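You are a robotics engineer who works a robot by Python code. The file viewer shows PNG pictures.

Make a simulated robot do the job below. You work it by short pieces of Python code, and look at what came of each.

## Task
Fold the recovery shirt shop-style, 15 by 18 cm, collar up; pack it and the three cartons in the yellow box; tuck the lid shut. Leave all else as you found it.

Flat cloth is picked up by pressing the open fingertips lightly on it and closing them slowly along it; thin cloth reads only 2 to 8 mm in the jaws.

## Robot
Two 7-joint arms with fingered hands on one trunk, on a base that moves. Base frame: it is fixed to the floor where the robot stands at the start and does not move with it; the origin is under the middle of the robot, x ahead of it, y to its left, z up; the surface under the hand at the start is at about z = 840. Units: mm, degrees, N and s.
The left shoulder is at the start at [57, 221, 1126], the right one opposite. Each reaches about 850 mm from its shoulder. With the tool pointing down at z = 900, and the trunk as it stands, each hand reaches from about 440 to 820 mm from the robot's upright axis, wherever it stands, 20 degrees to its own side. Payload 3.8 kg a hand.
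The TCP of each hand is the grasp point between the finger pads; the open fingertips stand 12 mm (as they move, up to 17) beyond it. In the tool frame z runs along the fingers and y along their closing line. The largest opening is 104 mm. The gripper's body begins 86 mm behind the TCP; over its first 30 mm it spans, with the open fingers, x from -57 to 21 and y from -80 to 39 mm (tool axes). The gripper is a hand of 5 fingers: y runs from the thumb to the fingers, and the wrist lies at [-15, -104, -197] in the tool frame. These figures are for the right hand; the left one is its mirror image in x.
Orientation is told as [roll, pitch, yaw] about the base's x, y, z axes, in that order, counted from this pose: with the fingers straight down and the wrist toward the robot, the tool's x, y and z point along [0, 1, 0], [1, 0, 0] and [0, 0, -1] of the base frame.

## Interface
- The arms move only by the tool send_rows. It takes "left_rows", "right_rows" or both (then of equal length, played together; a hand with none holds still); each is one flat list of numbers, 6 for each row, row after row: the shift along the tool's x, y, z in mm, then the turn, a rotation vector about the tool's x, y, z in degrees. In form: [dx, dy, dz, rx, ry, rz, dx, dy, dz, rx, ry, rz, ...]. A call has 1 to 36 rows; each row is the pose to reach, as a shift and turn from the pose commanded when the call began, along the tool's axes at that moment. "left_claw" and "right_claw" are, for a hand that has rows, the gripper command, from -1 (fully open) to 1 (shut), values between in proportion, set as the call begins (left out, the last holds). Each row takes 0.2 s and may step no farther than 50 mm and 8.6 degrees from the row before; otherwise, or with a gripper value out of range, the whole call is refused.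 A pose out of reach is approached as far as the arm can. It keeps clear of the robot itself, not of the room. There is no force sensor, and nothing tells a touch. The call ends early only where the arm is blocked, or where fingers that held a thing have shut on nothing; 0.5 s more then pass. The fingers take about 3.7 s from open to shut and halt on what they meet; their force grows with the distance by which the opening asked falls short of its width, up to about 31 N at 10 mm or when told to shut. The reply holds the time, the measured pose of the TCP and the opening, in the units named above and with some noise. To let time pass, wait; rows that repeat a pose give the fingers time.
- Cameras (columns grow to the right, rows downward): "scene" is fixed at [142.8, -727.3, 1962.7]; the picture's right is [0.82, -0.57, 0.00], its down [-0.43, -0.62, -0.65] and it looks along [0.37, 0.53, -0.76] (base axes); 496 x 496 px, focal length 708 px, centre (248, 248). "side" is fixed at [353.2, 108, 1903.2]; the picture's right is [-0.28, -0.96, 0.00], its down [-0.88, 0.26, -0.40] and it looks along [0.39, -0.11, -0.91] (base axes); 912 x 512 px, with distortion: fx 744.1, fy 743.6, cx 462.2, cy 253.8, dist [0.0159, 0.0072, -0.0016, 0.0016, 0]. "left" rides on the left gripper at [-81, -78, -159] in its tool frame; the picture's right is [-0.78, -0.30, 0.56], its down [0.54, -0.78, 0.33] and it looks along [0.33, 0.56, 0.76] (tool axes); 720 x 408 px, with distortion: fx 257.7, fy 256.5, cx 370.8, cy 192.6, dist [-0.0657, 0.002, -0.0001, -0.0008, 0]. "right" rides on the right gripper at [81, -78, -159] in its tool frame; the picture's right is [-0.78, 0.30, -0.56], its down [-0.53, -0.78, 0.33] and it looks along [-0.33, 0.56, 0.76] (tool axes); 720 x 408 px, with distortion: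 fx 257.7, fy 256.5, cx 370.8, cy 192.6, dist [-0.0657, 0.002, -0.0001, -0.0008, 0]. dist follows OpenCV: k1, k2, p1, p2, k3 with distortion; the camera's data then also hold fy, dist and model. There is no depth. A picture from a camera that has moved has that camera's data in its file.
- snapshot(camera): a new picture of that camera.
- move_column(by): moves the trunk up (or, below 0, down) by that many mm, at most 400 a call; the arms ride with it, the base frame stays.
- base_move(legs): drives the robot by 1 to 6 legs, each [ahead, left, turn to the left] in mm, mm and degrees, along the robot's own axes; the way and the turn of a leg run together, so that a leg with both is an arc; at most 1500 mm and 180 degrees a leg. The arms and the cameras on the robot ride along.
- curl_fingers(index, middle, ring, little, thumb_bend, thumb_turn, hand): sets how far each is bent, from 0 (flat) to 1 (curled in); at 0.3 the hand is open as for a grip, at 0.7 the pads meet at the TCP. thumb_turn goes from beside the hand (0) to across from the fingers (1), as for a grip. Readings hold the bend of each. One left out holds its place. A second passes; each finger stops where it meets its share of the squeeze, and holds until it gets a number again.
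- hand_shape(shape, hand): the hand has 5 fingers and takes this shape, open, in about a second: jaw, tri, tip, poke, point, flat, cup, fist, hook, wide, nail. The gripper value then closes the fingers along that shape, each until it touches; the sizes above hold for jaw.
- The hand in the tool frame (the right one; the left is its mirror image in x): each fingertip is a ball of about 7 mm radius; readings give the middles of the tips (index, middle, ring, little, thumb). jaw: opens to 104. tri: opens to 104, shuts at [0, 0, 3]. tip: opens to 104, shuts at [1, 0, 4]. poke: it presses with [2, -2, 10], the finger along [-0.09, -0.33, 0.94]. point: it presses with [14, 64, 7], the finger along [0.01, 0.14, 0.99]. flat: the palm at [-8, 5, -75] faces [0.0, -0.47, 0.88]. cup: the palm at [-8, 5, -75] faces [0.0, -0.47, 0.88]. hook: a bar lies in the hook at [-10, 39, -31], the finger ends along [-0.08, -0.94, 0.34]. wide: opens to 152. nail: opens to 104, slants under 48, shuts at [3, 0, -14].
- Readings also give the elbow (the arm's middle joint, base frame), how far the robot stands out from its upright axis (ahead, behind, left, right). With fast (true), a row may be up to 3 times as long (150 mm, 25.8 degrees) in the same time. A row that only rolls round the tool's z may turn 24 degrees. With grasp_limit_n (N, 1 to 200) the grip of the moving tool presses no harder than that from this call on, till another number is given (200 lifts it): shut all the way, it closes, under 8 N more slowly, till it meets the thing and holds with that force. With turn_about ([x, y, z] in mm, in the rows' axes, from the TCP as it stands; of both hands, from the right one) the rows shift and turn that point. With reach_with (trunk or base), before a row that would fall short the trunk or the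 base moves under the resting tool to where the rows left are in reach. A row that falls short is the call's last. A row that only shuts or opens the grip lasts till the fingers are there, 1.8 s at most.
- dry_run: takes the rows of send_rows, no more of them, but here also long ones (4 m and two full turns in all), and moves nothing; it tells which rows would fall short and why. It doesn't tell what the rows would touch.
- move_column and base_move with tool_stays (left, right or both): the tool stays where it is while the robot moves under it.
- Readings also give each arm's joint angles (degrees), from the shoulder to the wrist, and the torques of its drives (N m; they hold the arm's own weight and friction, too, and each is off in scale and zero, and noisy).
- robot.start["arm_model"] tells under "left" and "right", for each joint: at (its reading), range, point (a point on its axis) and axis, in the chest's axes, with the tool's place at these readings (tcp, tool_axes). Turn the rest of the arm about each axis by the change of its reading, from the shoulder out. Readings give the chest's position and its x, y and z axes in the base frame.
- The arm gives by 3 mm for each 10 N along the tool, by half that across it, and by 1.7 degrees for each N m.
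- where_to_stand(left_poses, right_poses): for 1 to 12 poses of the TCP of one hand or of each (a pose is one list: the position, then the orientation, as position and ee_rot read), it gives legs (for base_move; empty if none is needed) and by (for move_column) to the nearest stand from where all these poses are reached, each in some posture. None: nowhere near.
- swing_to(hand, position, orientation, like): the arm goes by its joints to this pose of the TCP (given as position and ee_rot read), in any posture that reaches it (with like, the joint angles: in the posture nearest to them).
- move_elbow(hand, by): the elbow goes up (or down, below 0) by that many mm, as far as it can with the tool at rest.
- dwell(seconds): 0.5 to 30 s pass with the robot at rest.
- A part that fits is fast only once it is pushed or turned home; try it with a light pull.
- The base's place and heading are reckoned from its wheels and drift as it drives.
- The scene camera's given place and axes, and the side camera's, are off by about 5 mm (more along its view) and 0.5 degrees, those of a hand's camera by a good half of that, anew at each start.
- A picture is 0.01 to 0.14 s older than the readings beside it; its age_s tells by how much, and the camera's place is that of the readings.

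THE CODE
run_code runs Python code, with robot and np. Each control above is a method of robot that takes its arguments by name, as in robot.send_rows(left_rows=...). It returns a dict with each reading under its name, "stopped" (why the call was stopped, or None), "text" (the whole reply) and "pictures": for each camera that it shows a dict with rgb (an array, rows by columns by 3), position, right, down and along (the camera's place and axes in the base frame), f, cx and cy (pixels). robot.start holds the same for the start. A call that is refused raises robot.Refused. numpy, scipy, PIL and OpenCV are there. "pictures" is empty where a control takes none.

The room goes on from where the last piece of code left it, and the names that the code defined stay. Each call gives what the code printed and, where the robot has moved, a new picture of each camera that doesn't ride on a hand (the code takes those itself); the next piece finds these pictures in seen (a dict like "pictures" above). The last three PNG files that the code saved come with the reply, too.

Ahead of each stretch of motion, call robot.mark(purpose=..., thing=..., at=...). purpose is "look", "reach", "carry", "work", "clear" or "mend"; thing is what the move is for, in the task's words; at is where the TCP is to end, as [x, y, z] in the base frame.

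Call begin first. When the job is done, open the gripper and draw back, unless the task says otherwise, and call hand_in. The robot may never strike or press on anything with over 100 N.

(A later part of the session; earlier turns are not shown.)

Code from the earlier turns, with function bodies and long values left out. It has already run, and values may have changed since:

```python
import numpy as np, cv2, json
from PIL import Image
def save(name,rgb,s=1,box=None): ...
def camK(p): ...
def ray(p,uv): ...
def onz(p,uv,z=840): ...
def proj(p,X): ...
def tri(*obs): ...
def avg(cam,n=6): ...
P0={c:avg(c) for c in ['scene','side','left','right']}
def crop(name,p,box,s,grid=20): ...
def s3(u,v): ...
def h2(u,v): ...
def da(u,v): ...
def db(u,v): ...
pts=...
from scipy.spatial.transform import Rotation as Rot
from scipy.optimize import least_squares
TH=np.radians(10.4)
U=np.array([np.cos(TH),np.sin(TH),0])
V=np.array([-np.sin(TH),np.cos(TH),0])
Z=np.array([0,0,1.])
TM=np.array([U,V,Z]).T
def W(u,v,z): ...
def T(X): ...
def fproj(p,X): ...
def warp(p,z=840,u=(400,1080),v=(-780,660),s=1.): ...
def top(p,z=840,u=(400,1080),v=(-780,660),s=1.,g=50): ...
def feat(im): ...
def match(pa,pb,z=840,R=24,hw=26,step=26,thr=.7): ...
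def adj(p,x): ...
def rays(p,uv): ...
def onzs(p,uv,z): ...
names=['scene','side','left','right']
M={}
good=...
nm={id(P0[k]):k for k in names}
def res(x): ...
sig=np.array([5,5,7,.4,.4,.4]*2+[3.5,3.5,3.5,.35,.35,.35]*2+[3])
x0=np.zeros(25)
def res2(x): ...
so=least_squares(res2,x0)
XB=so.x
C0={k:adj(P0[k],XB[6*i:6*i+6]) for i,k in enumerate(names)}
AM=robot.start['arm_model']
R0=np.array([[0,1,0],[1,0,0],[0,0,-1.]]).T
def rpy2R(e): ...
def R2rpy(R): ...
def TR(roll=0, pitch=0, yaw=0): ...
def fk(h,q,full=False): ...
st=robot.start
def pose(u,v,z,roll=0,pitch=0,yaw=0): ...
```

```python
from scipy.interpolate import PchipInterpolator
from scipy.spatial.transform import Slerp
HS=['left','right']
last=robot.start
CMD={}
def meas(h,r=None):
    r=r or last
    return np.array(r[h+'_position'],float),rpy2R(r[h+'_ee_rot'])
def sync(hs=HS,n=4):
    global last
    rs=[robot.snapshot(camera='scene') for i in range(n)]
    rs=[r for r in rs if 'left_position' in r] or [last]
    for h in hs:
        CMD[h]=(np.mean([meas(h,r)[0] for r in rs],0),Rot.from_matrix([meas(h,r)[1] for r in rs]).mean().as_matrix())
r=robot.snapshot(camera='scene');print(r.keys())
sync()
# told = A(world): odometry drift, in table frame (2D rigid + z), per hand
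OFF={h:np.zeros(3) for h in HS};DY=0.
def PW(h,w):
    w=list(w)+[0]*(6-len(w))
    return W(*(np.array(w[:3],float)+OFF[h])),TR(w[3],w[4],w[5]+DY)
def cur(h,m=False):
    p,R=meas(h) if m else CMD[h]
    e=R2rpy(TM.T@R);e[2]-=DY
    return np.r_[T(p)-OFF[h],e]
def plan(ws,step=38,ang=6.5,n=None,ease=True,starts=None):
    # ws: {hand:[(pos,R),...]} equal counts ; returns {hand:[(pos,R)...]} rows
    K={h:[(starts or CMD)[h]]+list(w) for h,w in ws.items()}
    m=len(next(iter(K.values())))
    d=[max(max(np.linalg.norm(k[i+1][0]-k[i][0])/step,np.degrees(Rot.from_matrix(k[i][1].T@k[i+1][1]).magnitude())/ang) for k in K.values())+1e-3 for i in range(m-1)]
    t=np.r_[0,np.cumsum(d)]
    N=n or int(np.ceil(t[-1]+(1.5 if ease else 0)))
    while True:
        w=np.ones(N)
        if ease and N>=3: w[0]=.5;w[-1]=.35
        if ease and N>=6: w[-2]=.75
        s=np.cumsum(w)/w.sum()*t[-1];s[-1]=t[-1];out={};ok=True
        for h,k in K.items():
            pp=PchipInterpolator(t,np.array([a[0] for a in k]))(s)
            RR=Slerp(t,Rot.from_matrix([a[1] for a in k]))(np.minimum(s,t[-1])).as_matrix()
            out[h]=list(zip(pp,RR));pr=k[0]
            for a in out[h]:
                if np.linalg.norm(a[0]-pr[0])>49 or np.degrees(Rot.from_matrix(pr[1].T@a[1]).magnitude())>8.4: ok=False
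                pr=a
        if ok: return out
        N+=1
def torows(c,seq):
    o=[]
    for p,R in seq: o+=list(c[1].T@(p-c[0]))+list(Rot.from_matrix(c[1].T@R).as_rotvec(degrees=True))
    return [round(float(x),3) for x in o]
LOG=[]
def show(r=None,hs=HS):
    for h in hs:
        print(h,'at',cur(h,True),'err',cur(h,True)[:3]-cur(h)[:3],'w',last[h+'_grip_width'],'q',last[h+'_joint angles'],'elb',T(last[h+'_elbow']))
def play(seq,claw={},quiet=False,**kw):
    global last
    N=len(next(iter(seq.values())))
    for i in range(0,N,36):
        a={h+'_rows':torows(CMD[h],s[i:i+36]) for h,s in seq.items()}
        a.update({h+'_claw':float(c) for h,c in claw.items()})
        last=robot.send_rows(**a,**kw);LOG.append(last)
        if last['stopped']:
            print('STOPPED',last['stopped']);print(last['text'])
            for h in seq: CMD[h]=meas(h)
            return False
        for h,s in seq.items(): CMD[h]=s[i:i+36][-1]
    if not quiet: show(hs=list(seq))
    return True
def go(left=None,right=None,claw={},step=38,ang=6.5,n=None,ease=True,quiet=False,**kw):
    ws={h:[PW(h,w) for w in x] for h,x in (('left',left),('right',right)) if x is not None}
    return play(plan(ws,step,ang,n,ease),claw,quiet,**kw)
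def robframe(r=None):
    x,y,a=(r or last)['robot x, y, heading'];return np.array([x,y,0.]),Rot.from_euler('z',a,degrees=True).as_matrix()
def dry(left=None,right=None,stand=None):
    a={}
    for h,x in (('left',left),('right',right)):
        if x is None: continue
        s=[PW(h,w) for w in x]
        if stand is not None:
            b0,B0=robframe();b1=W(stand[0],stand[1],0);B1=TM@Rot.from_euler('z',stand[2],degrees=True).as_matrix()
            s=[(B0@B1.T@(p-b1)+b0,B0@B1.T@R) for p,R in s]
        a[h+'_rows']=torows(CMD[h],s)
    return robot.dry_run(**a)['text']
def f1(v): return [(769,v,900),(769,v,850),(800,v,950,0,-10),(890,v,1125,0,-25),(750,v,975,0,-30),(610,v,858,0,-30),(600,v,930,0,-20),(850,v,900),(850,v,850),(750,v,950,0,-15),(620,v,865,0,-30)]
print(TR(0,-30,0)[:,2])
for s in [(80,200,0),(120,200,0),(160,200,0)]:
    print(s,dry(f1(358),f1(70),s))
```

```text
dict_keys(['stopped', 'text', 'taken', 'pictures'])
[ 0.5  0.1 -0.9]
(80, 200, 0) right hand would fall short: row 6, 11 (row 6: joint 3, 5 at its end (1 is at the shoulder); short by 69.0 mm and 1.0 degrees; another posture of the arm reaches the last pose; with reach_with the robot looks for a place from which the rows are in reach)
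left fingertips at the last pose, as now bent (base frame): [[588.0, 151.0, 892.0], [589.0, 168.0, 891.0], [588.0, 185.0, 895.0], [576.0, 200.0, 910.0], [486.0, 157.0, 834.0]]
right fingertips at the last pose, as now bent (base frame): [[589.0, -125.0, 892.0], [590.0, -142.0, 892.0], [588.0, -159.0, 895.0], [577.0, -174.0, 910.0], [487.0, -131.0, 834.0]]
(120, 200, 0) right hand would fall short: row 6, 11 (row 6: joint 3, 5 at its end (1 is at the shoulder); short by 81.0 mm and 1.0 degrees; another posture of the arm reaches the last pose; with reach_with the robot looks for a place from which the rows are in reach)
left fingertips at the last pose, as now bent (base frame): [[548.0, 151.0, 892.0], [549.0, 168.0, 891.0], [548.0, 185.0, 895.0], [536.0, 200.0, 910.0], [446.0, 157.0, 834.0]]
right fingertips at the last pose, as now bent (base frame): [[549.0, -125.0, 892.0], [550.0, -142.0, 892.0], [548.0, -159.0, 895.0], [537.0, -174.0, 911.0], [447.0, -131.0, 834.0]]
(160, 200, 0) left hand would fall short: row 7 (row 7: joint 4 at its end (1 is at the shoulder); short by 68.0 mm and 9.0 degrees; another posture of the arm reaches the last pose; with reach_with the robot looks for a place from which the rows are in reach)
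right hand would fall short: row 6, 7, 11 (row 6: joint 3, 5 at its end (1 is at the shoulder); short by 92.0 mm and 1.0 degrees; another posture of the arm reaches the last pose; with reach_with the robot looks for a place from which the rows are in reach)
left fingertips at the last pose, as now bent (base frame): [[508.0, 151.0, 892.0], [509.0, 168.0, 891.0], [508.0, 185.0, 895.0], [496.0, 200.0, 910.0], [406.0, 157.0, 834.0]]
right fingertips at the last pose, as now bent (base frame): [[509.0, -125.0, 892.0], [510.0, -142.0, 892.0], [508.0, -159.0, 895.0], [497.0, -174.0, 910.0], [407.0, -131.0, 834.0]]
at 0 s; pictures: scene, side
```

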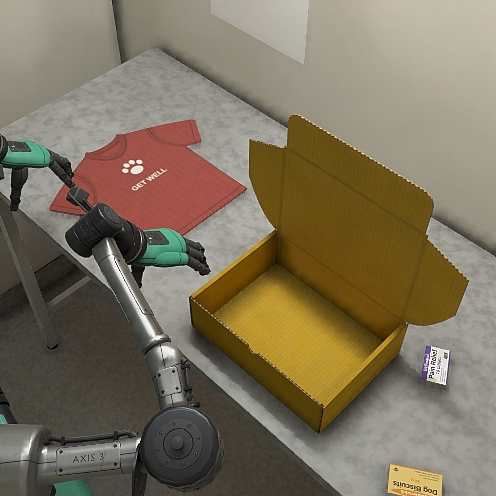

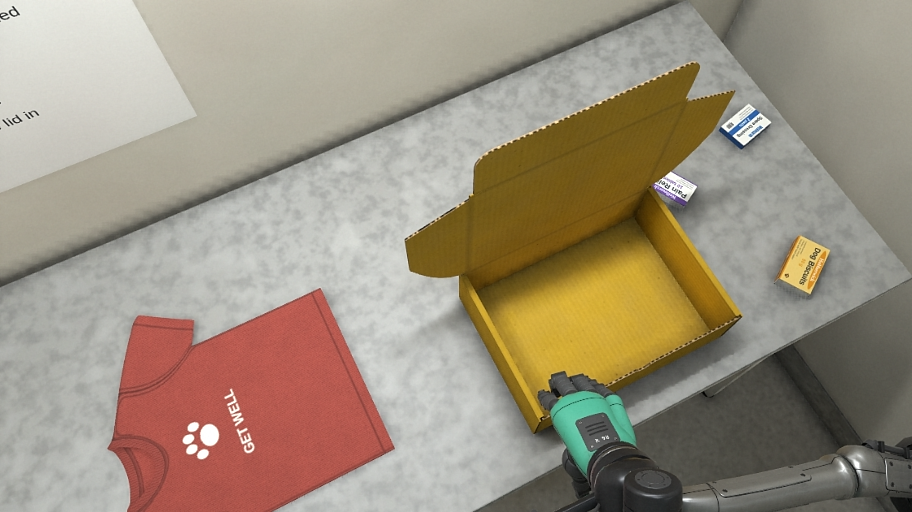

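```python
LIM=np.array(AM['left']['range'])
class Arm:
    def __init__(s,h):
        m=AM[h];s.a=np.array(m['axis']);s.a/=np.linalg.norm(s.a,axis=1)[:,None];s.p=np.array(m['point']);s.q0=np.array(m['at']);s.t=np.array(m['tcp'])
        u_,_,v_=np.linalg.svd(np.array(m['tool_axes']).T);s.R=u_@v_
        s.K=[np.array([[0,-a[2],a[1]],[a[2],0,-a[0]],[-a[1],a[0],0]]) for a in s.a];s.K2=[k@k for k in s.K]
    def fk(s,q):
        R=np.eye(3);t=np.zeros(3);ps=np.zeros((7,3));ax=np.zeros((7,3));d=np.radians(q-s.q0)
        for i in range(7):
            ps[i]=R@s.p[i]+t;ax[i]=R@s.a[i]
            Ri=np.eye(3)+np.sin(d[i])*s.K[i]+(1-np.cos(d[i]))*s.K2[i]
            t=R@(s.p[i]-Ri@s.p[i])+t;R=R@Ri
        return R@s.t+t,R@s.R,ps,ax
    def ik(s,p,R,q,it=60,k=1.):
        q=np.array(q,float);mid=LIM.mean(1);half=(LIM[:,1]-LIM[:,0])/2
        for i in range(it):
            P_,R_,ps,ax=s.fk(q)
            e=np.r_[(p-P_)/200,cv2.Rodrigues(R@R_.T)[0].ravel()]
            J=np.vstack([np.cross(ax,P_-ps).T/200,ax.T])
            Ji=J.T@np.linalg.inv(J@J.T+1e-3*np.eye(6))
            x=(q-mid)/half;g=-(x**7*.25+x*.02)*k*(i<it-8)
            dq=Ji@e+(np.eye(7)-np.linalg.pinv(J)@J)@g
            dq*=min(1,.25/max(abs(dq).max(),1e-9));q=np.clip(q+np.degrees(dq),LIM[:,0],LIM[:,1])
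        P_,R_,ps,ax=s.fk(q)
        return q,np.linalg.norm(p-P_)+200*np.linalg.norm(cv2.Rodrigues(R@R_.T)[0]),ps
ARM={h:Arm(h) for h in HS}
def chest(stand=None,dz=0):
    c=np.array(last['chest position']);Cx=np.array(last['chest axes']).T
    if stand is not None:
        b0,B0=robframe();b1=W(stand[0],stand[1],0);B1=TM@Rot.from_euler('z',stand[2],degrees=True).as_matrix()
        c=B1@B0.T@(c-b0)+b1;Cx=B1@B0.T@Cx
    return c+[0,0,dz],Cx
def sim(h,ws,stand=None,dz=0,q=None,pr=True):
    c,Cx=chest(stand,dz);q=np.array(last[h+'_joint angles'] if q is None else q,float);worst=99
    for w in ws:
        p,R=PW(h,w);q,e,ps=ARM[h].ik(Cx.T@(p-c),Cx.T@R,q)
        mg=np.minimum(q-LIM[:,0],LIM[:,1]-q);worst=min(worst,mg.min() if e<3 else -e)
        if pr: print(np.round(w).astype(int),'e%.0f'%e,'m%.0f(j%d)'%(mg.min(),mg.argmin()+1),np.round(q).astype(int),'elb',np.round(T(Cx@ps[3]+c)).astype(int),'wr',np.round(T(Cx@ps[5]+c)).astype(int))
    return worst,q
print('left');sim('left',f1(358),(110,200,0))
print('right');sim('right',f1(70),(110,200,0))
print('right nat');sim('right',f1(70),(110,200,0),q=[60,38,-30,122,65,-97,50])
```

```text
left
[769 358 900] e0 m33(j6) [ 64  28 -42  85  32 -82  34] elb [403 540 988] wr [ 665  373 1097]
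[769 358 850] e0 m39(j6) [ 61  29 -45  84  31 -76  36] elb [392 543 975] wr [ 665  373 1047]
[800 358 950   0 -10] e0 m39(j6) [ 68  29 -44  86  30 -76  36] elb [ 410  546 1007] wr [ 663  373 1126]
[ 890  358 1125    0  -25] e0 m40(j2) [ 88  17 -39  63  25 -68  26] elb [ 455  491 1092] wr [ 712  373 1260]
[750 358 975   0 -30] e0 m31(j4) [ 50  37 -37 113  10 -70  46] elb [349 583 955] wr [ 561  373 1094]
[610 358 858   0 -30] e0 m9(j4) [ 14  45 -33 135 -14 -65  59] elb [213 620 912] wr [421 373 977]
[600 358 930   0 -20] e0 m4(j4) [ 33  48 -32 140  13 -85  53] elb [276 628 944] wr [ 435  373 1080]
[850 358 900] e0 m38(j2) [ 75  15 -40  55  30 -72  23] elb [ 442  478 1026] wr [ 746  373 1097]
[850 358 850] e0 m37(j2) [ 71  14 -40  53  28 -67  23] elb [ 435  473 1006] wr [ 746  373 1047]
[750 358 950   0 -15] e0 m37(j6) [ 58  35 -40 104  24 -78  41] elb [375 573 977] wr [ 598  373 1114]
[620 358 865   0 -30] e0 m10(j4) [ 18  47 -35 134 -11 -66  60] elb [229 625 921] wr [431 373 984]
right
[769  70 900] e0 m46(j5) [ 102   36  -98   84 -118   61 -122] elb [ 423 -166 1132] wr [ 665   55 1097]
[769  70 850] e0 m42(j5) [  98   35 -101   82 -122   56 -119] elb [ 426 -162 1114] wr [ 665   55 1047]
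[800  70 950   0 -10] e0 m40(j5) [ 107   36 -100   85 -124   57 -118] elb [ 422 -167 1152] wr [ 663   55 1126]
[ 890   70 1125    0  -25] e0 m43(j7) [ 119   24 -100   61 -117   49 -129] elb [ 433 -114 1213] wr [ 712   55 1260]
[750  70 975   0 -30] e0 m7(j5) [ 106   48 -103  111 -157   61  -92] elb [ 384 -218 1144] wr [ 561   55 1094]
[610  70 858   0 -30] e86 m0(j5) [ 123   38 -145  134 -164   77  -51] elb [ 399 -187 1199] wr [417  56 979]
[600  70 930   0 -20] e0 m6(j4) [ 101   60 -102  138 -155   76  -90] elb [ 341 -257 1126] wr [ 434   55 1080]
[850  70 900] e0 m33(j7) [ 101   20  -99   53 -107   54 -139] elb [ 454  -94 1129] wr [ 746   55 1097]
[850  70 850] e0 m34(j7) [  97   19 -101   51 -109   49 -138] elb [ 455  -87 1106] wr [ 746   55 1047]
[750  70 950   0 -15] e0 m28(j5) [ 106   45  -99  103 -136   61 -107] elb [ 397 -204 1146] wr [ 598   55 1113]
[620  70 865   0 -30] e86 m0(j5) [ 120   43 -140  133 -164   75  -57] elb [ 391 -203 1185] wr [427  57 986]
right nat
[769  70 900] e0 m35(j6) [ 70  28 -52  84  36 -80  40] elb [ 412 -138 1010] wr [ 665   55 1097]
[769  70 850] e0 m40(j6) [ 64  27 -51  82  32 -75  40] elb [ 401 -133  986] wr [ 665   55 1047]
[800  70 950   0 -10] e0 m39(j6) [ 71  27 -48  85  30 -76  39] elb [ 416 -132 1014] wr [ 663   55 1126]
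[ 890   70 1125    0  -25] e0 m38(j2) [ 89  15 -42  61  25 -68  29] elb [ 456  -75 1098] wr [ 712   55 1260]
[750  70 975   0 -30] e0 m33(j4) [ 52  33 -40 111   8 -71  48] elb [ 359 -165  955] wr [ 561   55 1094]
[610  70 858   0 -30] e0 m11(j4) [ 17  41 -38 133 -16 -68  58] elb [ 224 -197  899] wr [421  55 977]
[600  70 930   0 -20] e0 m6(j4) [ 34  41 -35 138   8 -88  51] elb [ 289 -197  925] wr [ 434   55 1080]
[850  70 900] e0 m34(j2) [ 75  11 -41  53  28 -72  24] elb [ 444  -57 1028] wr [ 746   55 1097]
[850  70 850] e0 m33(j2) [ 72  10 -41  51  26 -66  25] elb [ 437  -54 1010] wr [ 746   55 1047]
[750  70 950   0 -15] e0 m35(j6) [ 60  31 -42 103  22 -80  43] elb [ 383 -153  976] wr [ 598   55 1113]
[620  70 865   0 -30] e0 m12(j4) [ 22  42 -39 132 -14 -69  59] elb [ 239 -201  907] wr [431  55 984]
at 0 s; pictures: none, as the robot has not moved
```

```python
def swingsim(h,q1,stand=None,q0=None):
    c,Cx=chest(stand);q0=np.array(last[h+'_joint angles'] if q0 is None else q0);sx=1 if h=='right' else -1
    for t in np.linspace(0,1,11):
        p,R,ps,ax=ARM[h].fk(q0+(np.array(q1)-q0)*t)
        f=lambda x:np.round(T(Cx@x+c)).astype(int)
        print('%.1f'%t,'tcp',f(p),'fing',f(p+R@[-11*sx,65,10]),'thumb',f(p+R@[0,-65,10]),'cam',f(p+R@[81*sx,-78,-159]),'wr',f(ps[5]),'elb',f(ps[3]))
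_,q1=sim('right',[(740,70,960)],(100,200,0),q=[60,38,-30,122,65,-97,50])
swingsim('right',q1,(100,200,0))
```

```text
[740  70 960] e0 m31(j6) [ 79  33 -57  89  45 -84  45] elb [ 407 -158 1052] wr [ 636   55 1157]
0.0 tcp [ 562  153 1030] fing [ 627  142 1020] thumb [ 497  153 1020] cam [ 485  234 1189] wr [ 459  138 1228] elb [ 405 -178 1150]
0.1 tcp [ 527  238 1036] fing [ 586  234 1004] thumb [ 463  241 1046] cam [ 504  237 1229] wr [ 477  134 1227] elb [ 407 -176 1141]
0.2 tcp [ 501  305 1088] fing [ 544  313 1038] thumb [ 445  306 1123] cam [ 542  220 1259] wr [ 496  129 1226] elb [ 409 -174 1131]
0.3 tcp [ 507  341 1171] fing [ 528  367 1113] thumb [ 471  330 1225] cam [ 590  189 1261] wr [ 515  123 1223] elb [ 410 -172 1121]
0.4 tcp [ 556  337 1252] fing [ 554  383 1204] thumb [ 546  307 1310] cam [ 631  158 1233] wr [ 534  116 1219] elb [ 411 -170 1112]
0.5 tcp [ 636  297 1299] fing [ 622  359 1277] thumb [ 649  248 1340] cam [ 651  139 1187] wr [ 552  109 1213] elb [ 412 -168 1102]
0.6 tcp [ 724  236 1292] fing [ 716  302 1303] thumb [ 743  174 1301] cam [ 649  136 1143] wr [ 570  100 1205] elb [ 412 -166 1092]
0.7 tcp [ 793  172 1233] fing [ 806  227 1268] thumb [ 798  110 1209] cam [ 637  145 1119] wr [ 588   90 1196] elb [ 411 -164 1082]
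0.8 tcp [ 820  118 1139] fing [ 862  153 1178] thumb [ 797   72 1098] cam [ 630  156 1116] wr [ 605   79 1185] elb [ 410 -162 1072]
0.9 tcp [ 800   85 1039] fing [ 862   95 1060] thumb [ 749   62 1004] cam [ 640  159 1122] wr [ 621   67 1172] elb [ 409 -160 1062]
1.0 tcp [740  70 960] fing [805  59 950] thumb [675  70 950] cam [ 662  151 1119] wr [ 636   55 1157] elb [ 407 -158 1052]
at 0 s; pictures: none, as the robot has not moved
```

```python
robot.mark(purpose='reach',thing='recovery shirt',at=list(map(float,W(740,70,960))))
last=robot.base_move(legs=[[78,213,10.2]]);print(last['text'])
for h in HS: CMD[h]=meas(h)
b,B=robframe();print('stand',T(b))
if not last['stopped']:
    _,q1=sim('right',[(750,70,950)],q=[60,38,-30,122,65,-97,50])
    pz=pose(750,70,950)
    last=robot.swing_to(hand='right',position=pz[:3],orientation=pz[3:],like=[float(x) for x in q1]);print(last['text'])
    CMD['right']=meas('right');show()
```

```text
clock: 2.1
left_position: [392.6, 587.8, 976.6]
left_ee_rot: [0.4, 0.0, 10.3]
left_grip_width: 103.7
left_shape: jaw
left_bend: [0.3, 0.3, 0.3, 0.3, 0.3, 0.97]
left_fingertips: [[-6.7, 58.5, 2.7], [11.0, 59.4, 3.8], [28.4, 60.3, -0.3], [42.7, 57.1, -18.6], [-0.6, -59.3, 2.3]]
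left_joint angles: [16.1, 41.1, 20.4, 143.3, 48.8, -111.0, 23.1]
left_joint torques: [6.57, 7.2, 3.68, 2.19, -0.18, 0.68, -0.05]
left_elbow: [93.9, 651.9, 916.9]
right_position: [521.5, 253.4, 1029.2]
right_ee_rot: [0.0, 0.3, 10.4]
right_grip_width: 103.7
right_shape: jaw
right_bend: [0.3, 0.3, 0.3, 0.3, 0.3, 0.97]
right_fingertips: [[5.9, 57.7, 2.9], [-10.7, 58.8, 4.0], [-28.2, 59.5, -0.1], [-43.3, 57.1, -19.3], [0.5, -59.2, 2.4]]
right_joint angles: [103.2, 38.2, -75.4, 122.3, -115.2, 97.3, -101.2]
right_joint torques: [12.08, -0.97, 7.51, -0.79, -0.71, 0.07, 0.02]
right_elbow: [425.9, -101.0, 1150.1]
trunk travel left (down, up): [-206.0, 251.0]
robot x, y, heading: [60.7, 219.6, 10.1]
stands out: [540.0, 380.0, 500.0, 440.0]
chest position: [78.6, 223.0, 1132.1]
chest axes: [[0.9709, 0.1735, -0.165], [-0.1761, 0.9844, -0.0012], [0.1622, 0.0303, 0.9863]]
stand [ 99.3 205.    0. ]
[750  70 950] e0 m32(j6) [ 78  31 -55  86  43 -83  42] elb [ 406 -146 1043] wr [ 646   55 1147]
clock: 7.1
left_position: [392.7, 585.9, 977.3]
left_ee_rot: [0.5, 0.0, 10.3]
left_grip_width: 103.7
left_shape: jaw
left_bend: [0.3, 0.3, 0.3, 0.3, 0.3, 0.97]
left_fingertips: [[-6.7, 58.5, 2.7], [11.0, 59.4, 3.8], [28.4, 60.3, -0.3], [42.7, 57.1, -18.6], [-0.6, -59.3, 2.3]]
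left_joint angles: [16.1, 41.1, 20.4, 143.4, 48.8, -111.0, 23.1]
left_joint torques: [6.44, 7.21, 3.54, 2.21, -0.33, 0.7, 0.01]
left_elbow: [93.9, 651.9, 916.9]
right_position: [725.0, 204.4, 950.4]
right_ee_rot: [0.0, 0.2, 10.3]
right_grip_width: 103.8
right_shape: jaw
right_bend: [0.3, 0.3, 0.3, 0.3, 0.3, 0.97]
right_fingertips: [[5.9, 57.7, 2.9], [-10.7, 58.8, 4.0], [-28.7, 60.2, -0.4], [-43.3, 57.1, -19.3], [0.5, -59.2, 2.4]]
right_joint angles: [78.3, 30.6, -55.9, 85.3, 43.3, -83.0, 42.2]
right_joint torques: [16.0, -0.29, 6.99, 2.37, -0.56, 0.61, 0.07]
right_elbow: [426.3, -71.1, 1045.9]
trunk travel left (down, up): [-206.0, 251.0]
robot x, y, heading: [60.6, 219.1, 10.1]
stands out: [730.0, 380.0, 500.0, 430.0]
chest position: [78.3, 221.3, 1132.1]
chest axes: [[0.971, 0.1734, -0.1648], [-0.1758, 0.9844, 0.0], [0.1622, 0.029, 0.9863]]
left at [492.  505.4 977.3   0.5  -0.   -0.1] err [-0.2 -1.9  0.7] w 103.7 q [16.1, 41.1, 20.4, 143.4, 48.8, -111.0, 23.1] elb [210.  624.2 916.9]
right at [750.   70.2 950.4  -0.    0.2  -0.1] err [0. 0. 0.] w 103.8 q [78.3, 30.6, -55.9, 85.3, 43.3, -83.0, 42.2] elb [ 406.5 -146.9 1045.9]
at 7 s; pictures: scene, side
```

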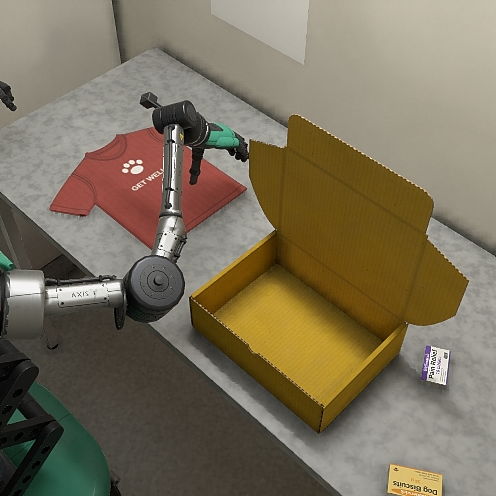

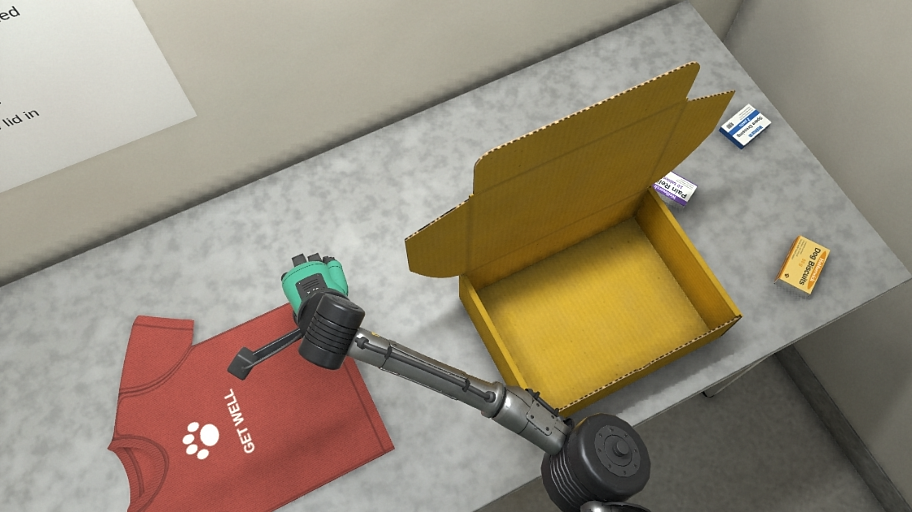

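```python
def cl(w): return float(np.clip(1-2*w/104,-1,1))
CMD['left']=meas('left')
robot.mark(purpose='reach',thing='recovery shirt',at=list(map(float,W(769,358,885))))
go(left=[(700,400,950),(769,358,885)],right=[(764,71,915),(769,72,885)],claw={'left':cl(46),'right':cl(46)},step=34)
print(last['left_fingertips'],last['right_fingertips'],last['left_bend'],last['chest position'])
# table map
ma,mm=feat(warp(C0['side']));mb,mmb=feat(warp(C0['scene']));mc,mmc=feat(warp(C0['left']))
mmc[:230]=False
MAP=np.where(mm,ma,np.where(mmb,mb,0)).astype(np.float32);MAPM=mm|mmb
def matchmap(p,R=22,hw=20,step=16,thr=.7):
    b,mb=feat(warp(p));out=[]
    a=np.pad(MAP,60);b=np.pad(b,60);ma=np.pad(MAPM,60);mb=np.pad(mb,60);c0=T(p['position'])
    for r in range(60+hw,a.shape[0]-60-hw,step):
        for c in range(60+hw,a.shape[1]-60-hw,step):
            if np.hypot(1140-r-c0[0],720-c-c0[1])>2.2*(c0[2]-840): continue
            if mb[r-hw:r+hw+1,c-hw:c+hw+1].mean()<.97 or ma[r-hw:r+hw+1,c-hw:c+hw+1].mean()<.8: continue
            cc=cv2.matchTemplate(a[r-hw-R:r+hw+R+1,c-hw-R:c+hw+R+1],b[r-hw:r+hw+1,c-hw:c+hw+1],cv2.TM_CCOEFF_NORMED)
            i,j=np.unravel_index(cc.argmax(),cc.shape)
            if cc[i,j]<thr or min(i,j)==0 or max(i,j)==2*R: continue
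            di=.5*(cc[i-1,j]-cc[i+1,j])/(cc[i-1,j]-2*cc[i,j]+cc[i+1,j]);dj=.5*(cc[i,j-1]-cc[i,j+1])/(cc[i,j-1]-2*cc[i,j]+cc[i,j+1])
            out.append(np.r_[fproj(p,W(1140-r,720-c,840))[0],W(1140-(r+i-R+di),720-(c+j-R+dj),840)])
    return np.array(out)
def loc(h,n=4,p=None):
    p=p or avg(h,n);x=np.zeros(6);x[:3]=-W(*OFF[h])
    for R in (22,6):
        m=matchmap(adj(p,x),R=R)
        if len(m)<6: print(h,'no fix',len(m));return adj(p,x),None
        def f(x):
            r=(onzs(adj(p,x),m[:,:2],840)-m[:,2:])[:,:2].ravel()/.7
            return np.r_[np.sign(r)*np.sqrt(2*np.log1p(r*r/2)),x/[15,15,5,.5,.5,1]]
        x=least_squares(f,x).x
    q=adj(p,x);t=meas(h)[0];Rm=Rot.from_rotvec(np.radians(x[3:])).as_matrix()
    d=T(Rm@(t-p['position'])+q['position']-t)
    print(h,'n',len(m),'res %.2f'%np.median(abs(f(x)[:-6])*.7),'cam shift',T(x[:3]),'rot',np.round(T(x[3:]),2).tolist(),'tcp true-told',d)
    return q,d
def tips(h):
    p,R=meas(h);return np.array(last[h+'_fingertips'])@R.T+p
def handview(name,h,p,s=2,box=None,mark=True):
    im=cv2.resize(np.ascontiguousarray(p['rgb']),None,fx=s,fy=s,interpolation=cv2.INTER_CUBIC)
    if mark:
        for t in tips(h):
            uv=fproj(p,t)[0];rr=7*p['f']/np.linalg.norm(t-p['position'])
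            cv2.circle(im,(int((uv[0]+.5)*s),int((uv[1]+.5)*s)),int(rr*s),(255,255,0),1)
    if box: im=im[box[1]*s:box[3]*s,box[0]*s:box[2]*s]
    if name: Image.fromarray(im).save(name)
    return im
H={}
for h in HS:
    H[h]=avg(h,4);loc(h,p=H[h]);handview(h+'.png',h,H[h])
```

```text
left at [769.3 358.1 884.9   0.2   0.2   0.1] err [ 0.3  0.1 -0.1] w 44.6 q [61.2, 21.9, -36.0, 80.3, 26.3, -81.4, 29.0] elb [390.4 515.9 972.9]
right at [770.   72.3 884.9  -0.    0.2  -0.1] err [ 1.   0.3 -0.1] w 45.3 q [73.7, 28.0, -58.0, 78.6, 39.4, -74.7, 41.5] elb [ 404.1 -134.2 1022.8]
[[-6.0, 31.0, 4.1], [10.9, 30.2, 4.4], [27.3, 31.2, 0.6], [41.6, 32.6, -11.7], [0.8, -30.3, 3.0]] [[5.6, 29.6, 3.5], [-11.4, 29.9, 3.4], [-27.4, 30.8, -0.1], [-42.1, 32.7, -11.6], [0.1, -31.3, 3.7]] [0.52, 0.52, 0.52, 0.52, 0.54, 1.0] [78.5, 221.3, 1131.9]
left n 140 res 0.11 cam shift [-1.9  0.2  3.9] rot [-0.55, 0.16, -0.28] tcp true-told [-2.  -1.7  3. ]
right n 163 res 0.08 cam shift [-0.6 -1.7  1.9] rot [-0.39, -0.22, -0.08] tcp true-told [-0.2 -2.9  2.8]
at 10 s; pictures: scene, side, left.png, right.png
```

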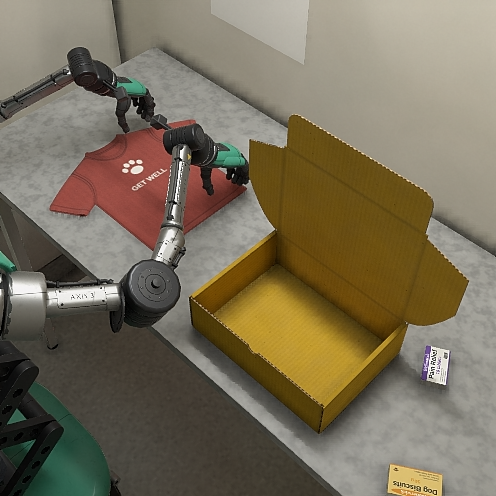

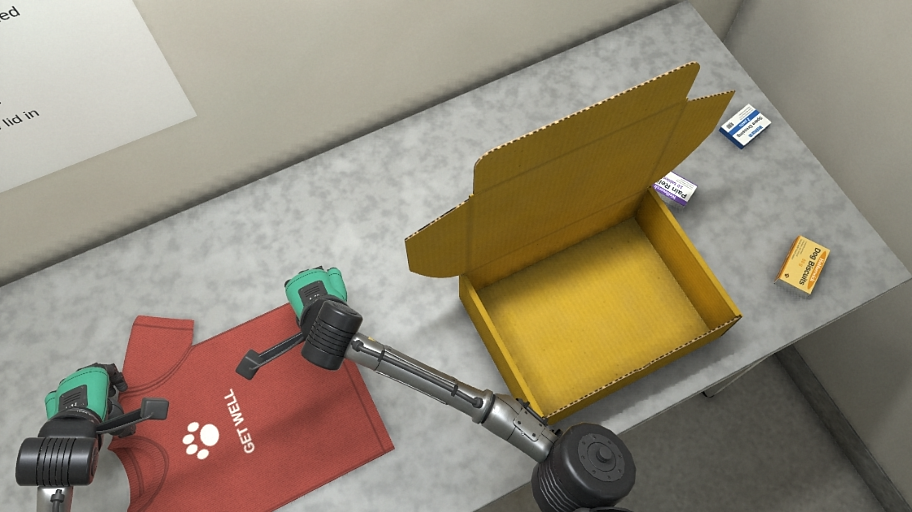

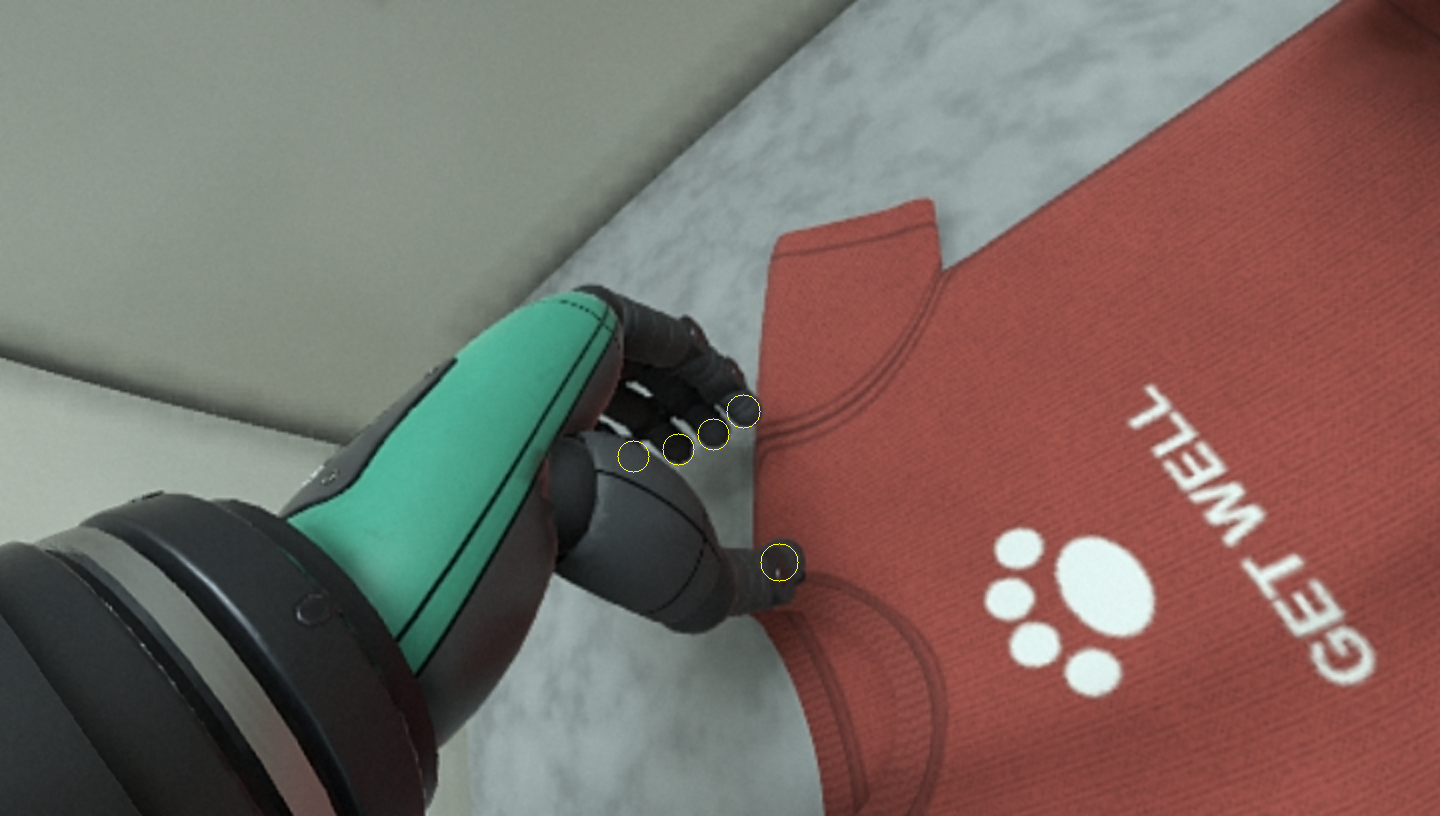

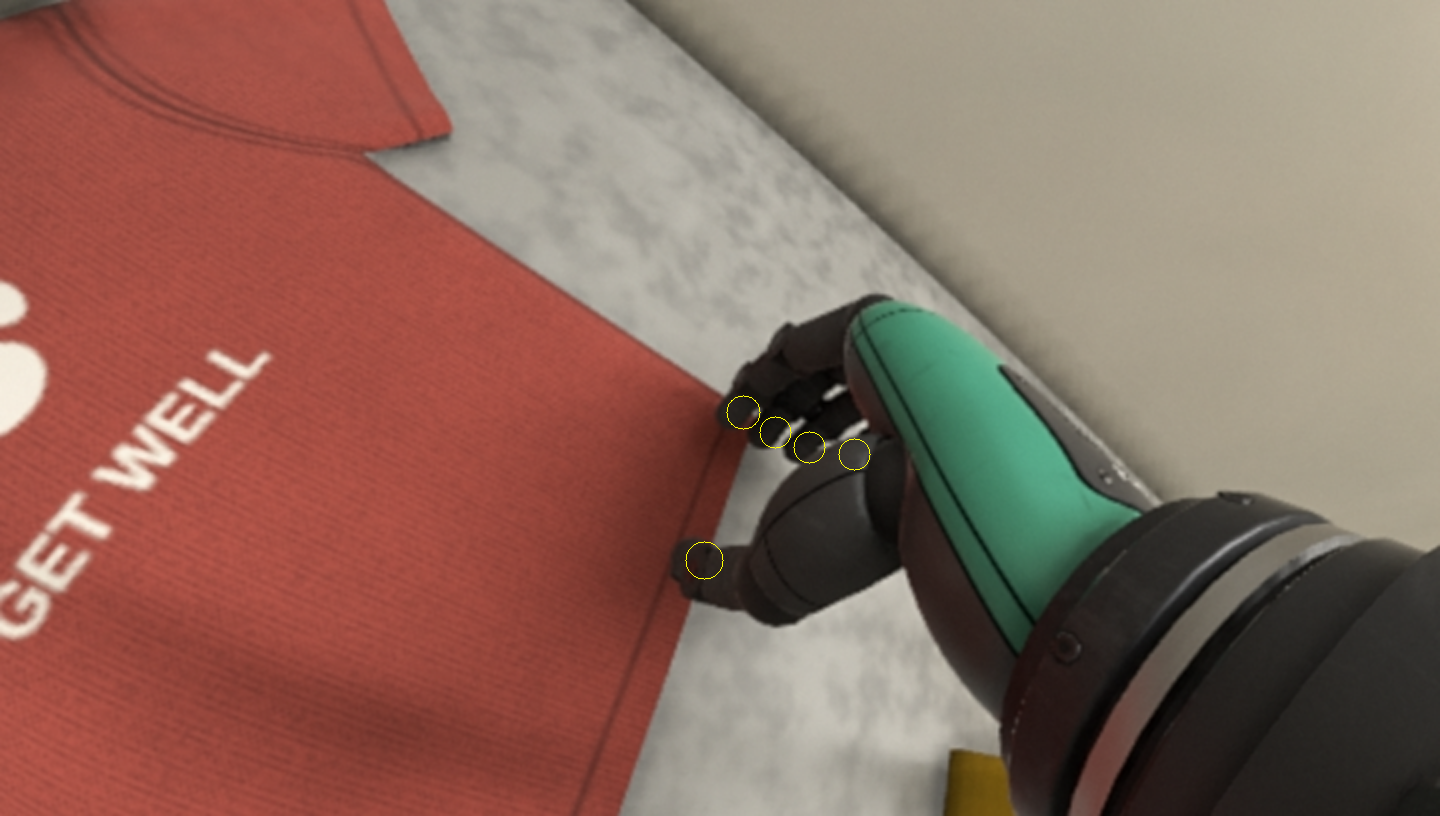

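```python
OFF['left']=np.array([1.5,1.5,0]);OFF['right']=np.array([0.,2.,0])
def jac(h,r):
    c=np.array(r['chest position']);Cx=np.array(r['chest axes']).T
    p,R,ps,ax=ARM[h].fk(np.array(r[h+'_joint angles']))
    return (np.cross(ax,p-ps)@Cx.T@TM)/1000
def force(h,r0,r1=None):
    r1=r1 or last
    d=np.array(r1[h+'_joint torques'])-np.array(r0[h+'_joint torques'])
    return -np.linalg.lstsq(jac(h,r1),d,rcond=None)[0]   # force on the hand, table frame
robot.mark(purpose='reach',thing='recovery shirt',at=list(map(float,W(769,356,849))))
go(left=[(769,356,858)],right=[(769,72,858)],step=14);r0=last
go(left=[(769,356,849)],right=[(769,72,849)],n=3)
for h in HS: print(h,force(h,r0),r0[h+'_joint torques'],last[h+'_joint torques'],last[h+'_fingertips'])
ims=[]
for h in HS:
    H[h]=avg(h,4);loc(h,p=H[h]);ims.append(handview(None,h,H[h],4,(280,140,460,330)))
save('a.png',np.hstack(ims))
```

```text
left at [768.6 356.6 859.   -0.1  -0.2   0. ] err [-0.4  0.6  1. ] w 44.6 q [58.6, 22.0, -36.3, 79.6, 25.2, -77.8, 29.3] elb [383.6 516.2 962. ]
right at [769.   72.2 857.9  -0.    0.2  -0.1] err [ 0.   0.2 -0.1] w 45.3 q [71.4, 27.6, -58.7, 77.8, 37.6, -72.1, 42.3] elb [ 400.7 -131.6 1012. ]
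left at [768.9 357.1 849.4  -0.1  -0.2   0. ] err [-0.1  1.1  0.4] w 44.6 q [58.0, 21.8, -36.5, 78.8, 24.9, -76.5, 29.2] elb [381.2 515.6 960. ]
right at [769.6  72.4 853.7   0.2  -0.2   0. ] err [0.6 0.4 4.7] w 45.4 q [70.8, 27.5, -58.7, 77.5, 37.2, -71.1, 42.3] elb [ 399.7 -131.4 1008.8]
left [-2.   1.5  0. ] [15.11, 1.29, 5.35, 5.39, -0.28, 0.63, -0.03] [16.12, 0.23, 4.88, 5.34, -0.46, 0.6, 0.04] [[-6.0, 31.0, 4.1], [10.9, 30.2, 4.4], [27.3, 31.2, 0.6], [41.6, 32.6, -11.7], [0.8, -30.3, 3.0]]
right [0.8 0.  6.3] [16.0, 0.24, 6.96, 3.41, -0.44, 0.68, -0.02] [11.81, 0.71, 4.49, 2.59, -0.27, 0.36, -0.01] [[5.6, 29.6, 3.5], [-11.4, 29.9, 3.4], [-27.4, 30.8, -0.1], [-42.1, 32.7, -11.6], [0.1, -31.3, 3.7]]
left n 104 res 0.10 cam shift [-1.  -0.   4.3] rot [-0.61, 0.13, -0.26] tcp true-told [-1.  -2.1  3.3]
right n 147 res 0.08 cam shift [-0.3 -1.5  2.2] rot [-0.45, -0.14, -0.11] tcp true-told [-0.1 -2.9  3. ]
at 14 s; pictures: scene, side, a.png
```

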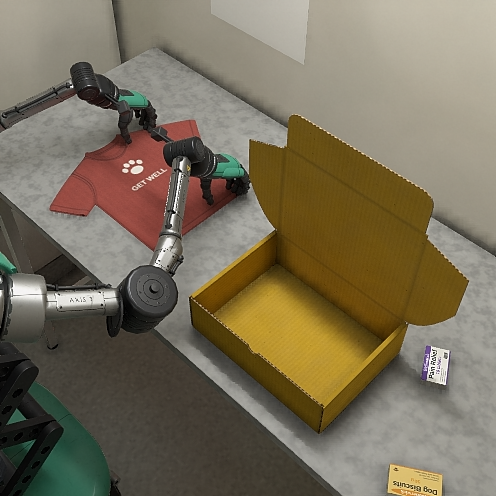

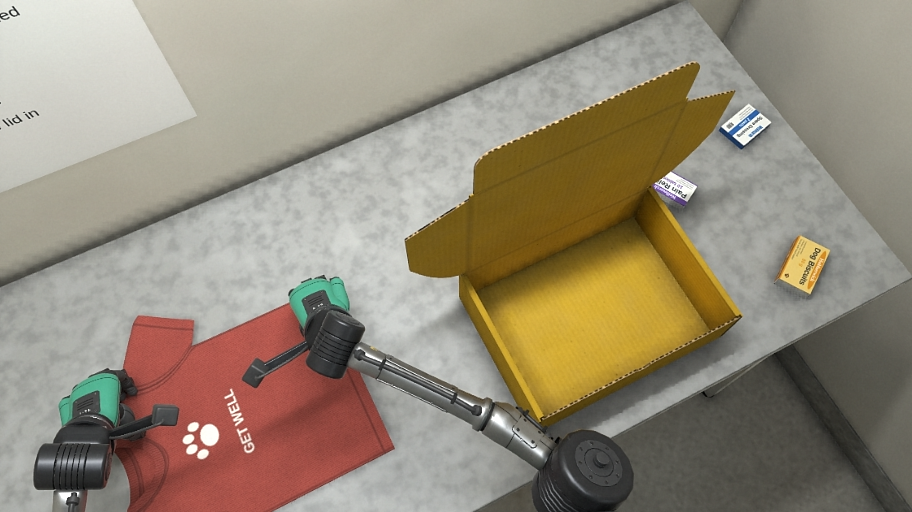

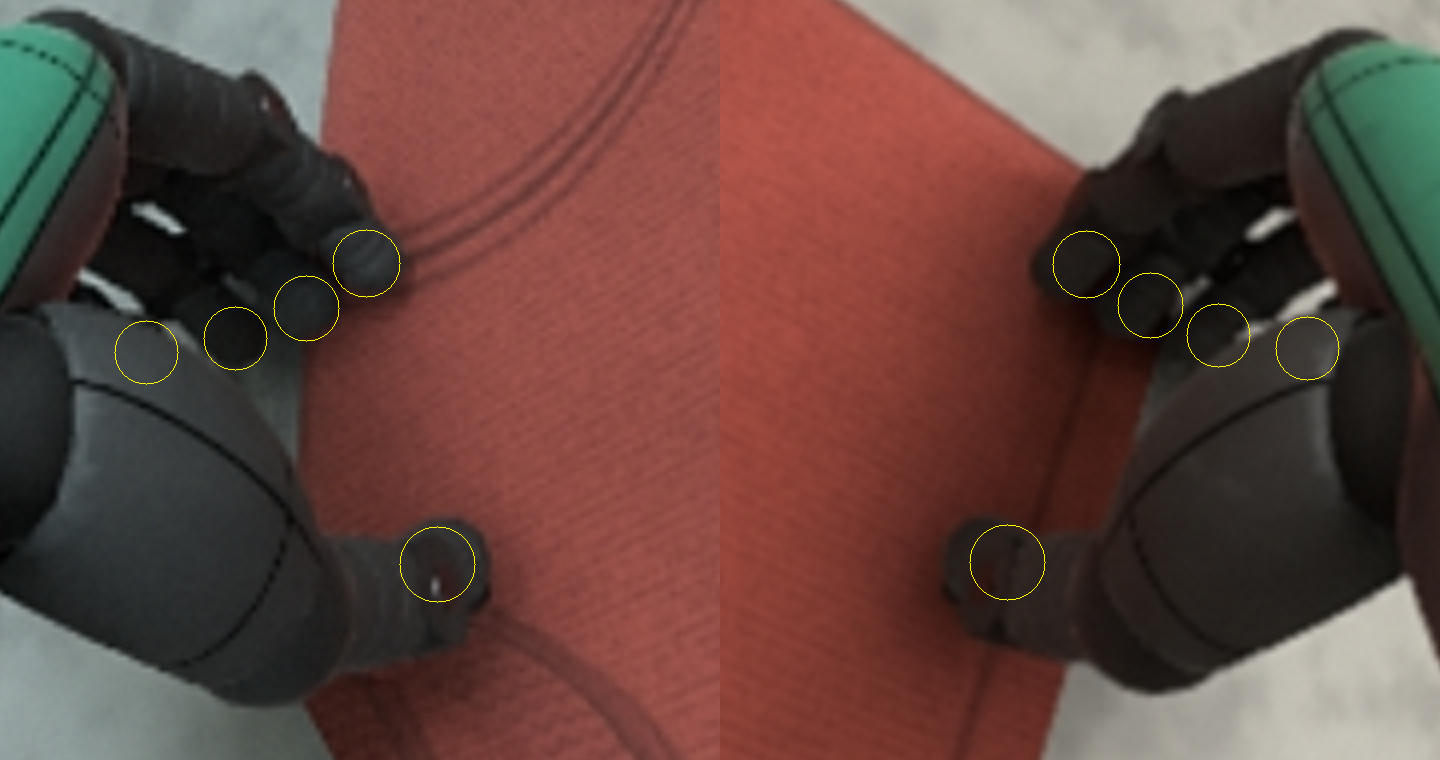

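```python
go(left=[(769,356,845)],n=2)
for h in HS: print(h,force(h,r0),last[h+'_joint torques'],last[h+'_fingertips'])
show()
```

```text
left at [768.8 356.5 846.   -0.1  -0.3  -0. ] err [-0.2  0.5  1. ] w 44.6 q [57.7, 21.7, -36.6, 78.6, 24.6, -76.0, 29.3] elb [381.3 514.7 958. ]
left [-1.5  1.   0.9] [15.39, 0.63, 4.76, 5.03, -0.3, 0.54, -0.02] [[-6.0, 31.0, 4.1], [10.9, 30.2, 4.4], [27.3, 31.2, 0.6], [41.6, 32.6, -11.7], [0.8, -30.3, 3.0]]
right [-1.  -0.7  6.3] [12.79, 0.02, 4.36, 1.93, -0.06, 0.1, -0.11] [[6.9, 29.7, 3.9], [-11.4, 29.9, 3.4], [-27.4, 30.8, -0.1], [-42.1, 32.7, -11.6], [0.1, -31.3, 3.7]]
left at [768.8 356.5 846.   -0.1  -0.3  -0. ] err [-0.2  0.5  1. ] w 44.6 q [57.7, 21.7, -36.6, 78.6, 24.6, -76.0, 29.3] elb [381.3 514.7 958. ]
right at [769.6  72.3 853.7   0.2  -0.3  -0. ] err [0.6 0.3 4.7] w 45.9 q [70.8, 27.6, -58.8, 77.6, 37.0, -71.1, 42.4] elb [ 398.6 -132.  1009.2]
at 14 s; pictures: scene, side
```

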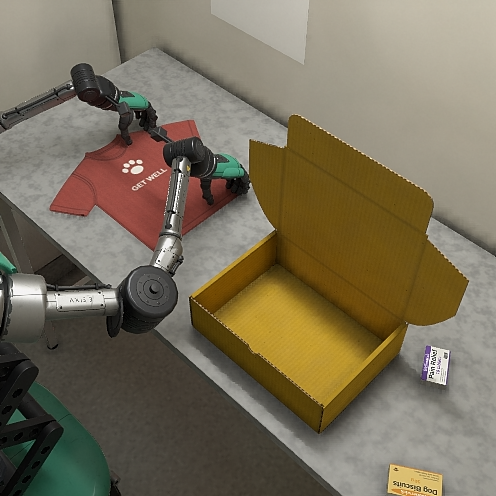

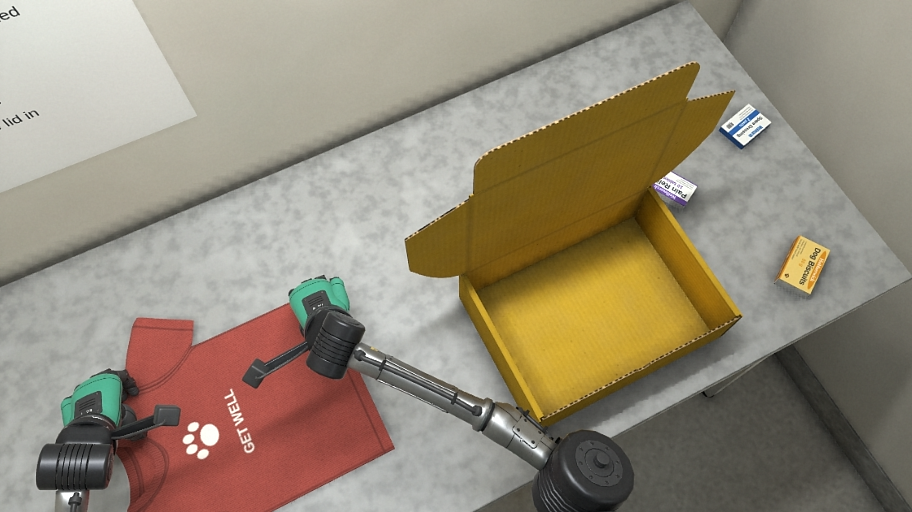

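```python
go(left=[(769,356,842)],n=1)
for h in HS: print(h,force(h,r0),last[h+'_joint torques'],last[h+'_fingertips'])
robot.mark(purpose='work',thing='recovery shirt',at=list(map(float,W(769,356,842))))
go(left=[(769,356,842)],right=[(769,72,850)],claw={'left':1,'right':1},n=1)
for h in HS: print(h,force(h,r0),last[h+'_fingertips'],last[h+'_bend'])
print(last['clock'])
def hv2(name='a.png',box=(250,110,490,350),s=3,mark=False):
    ims=[]
    for h in HS:
        H[h]=avg(h,3);ims.append(handview(None,h,H[h],s,box,mark))
    save(name,np.hstack(ims))
hv2()
```

```text
left at [769.4 356.8 845.7  -0.2  -0.3   0. ] err [0.4 0.8 3.7] w 46.6 q [57.7, 21.7, -36.6, 78.4, 24.7, -75.8, 29.2] elb [380.3 514.7 957.9]
left [-2.4  0.4  4.6] [13.01, 1.2, 4.44, 3.83, -0.29, 0.45, -0.08] [[-6.0, 31.0, 4.1], [10.7, 29.9, 2.6], [27.3, 31.2, 0.6], [41.6, 32.6, -11.7], [-0.4, -31.0, 3.3]]
right [-1.8 -0.9  6.8] [12.33, 0.02, 4.84, 2.03, -0.25, 0.35, -0.02] [[5.4, 30.8, 4.8], [-11.4, 29.9, 3.4], [-27.4, 30.8, -0.1], [-42.1, 32.7, -11.6], [0.1, -31.3, 3.7]]
left at [769.  356.4 846.2  -0.2  -0.3   0. ] err [-0.   0.4  4.2] w 0.0 q [57.6, 21.7, -36.6, 78.6, 24.7, -75.8, 29.3] elb [380.3 514.7 957.9]
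right at [769.2  73.2 854.4   0.2  -0.2   0. ] err [0.2 1.2 4.4] w 0.0 q [70.8, 27.5, -58.8, 77.6, 37.1, -71.2, 42.4] elb [ 400.  -131.2 1008.9]
left [-1.5 -0.2  4.4] [[-6.1, 4.6, 3.3], [9.2, 2.7, 4.0], [27.9, -0.1, 0.6], [43.2, 2.0, -11.6], [-1.6, -11.4, 2.9]] [0.7, 0.71, 0.72, 0.72, 0.68, 1.0]
right [0.4 0.3 4.8] [[5.8, 4.5, 3.7], [-11.1, 3.5, 3.9], [-26.6, -0.1, 0.6], [-42.7, 2.1, -12.2], [0.2, -8.1, 4.0]] [0.7, 0.71, 0.72, 0.72, 0.7, 1.0]
17.8
at 18 s; pictures: scene, side, a.png
```

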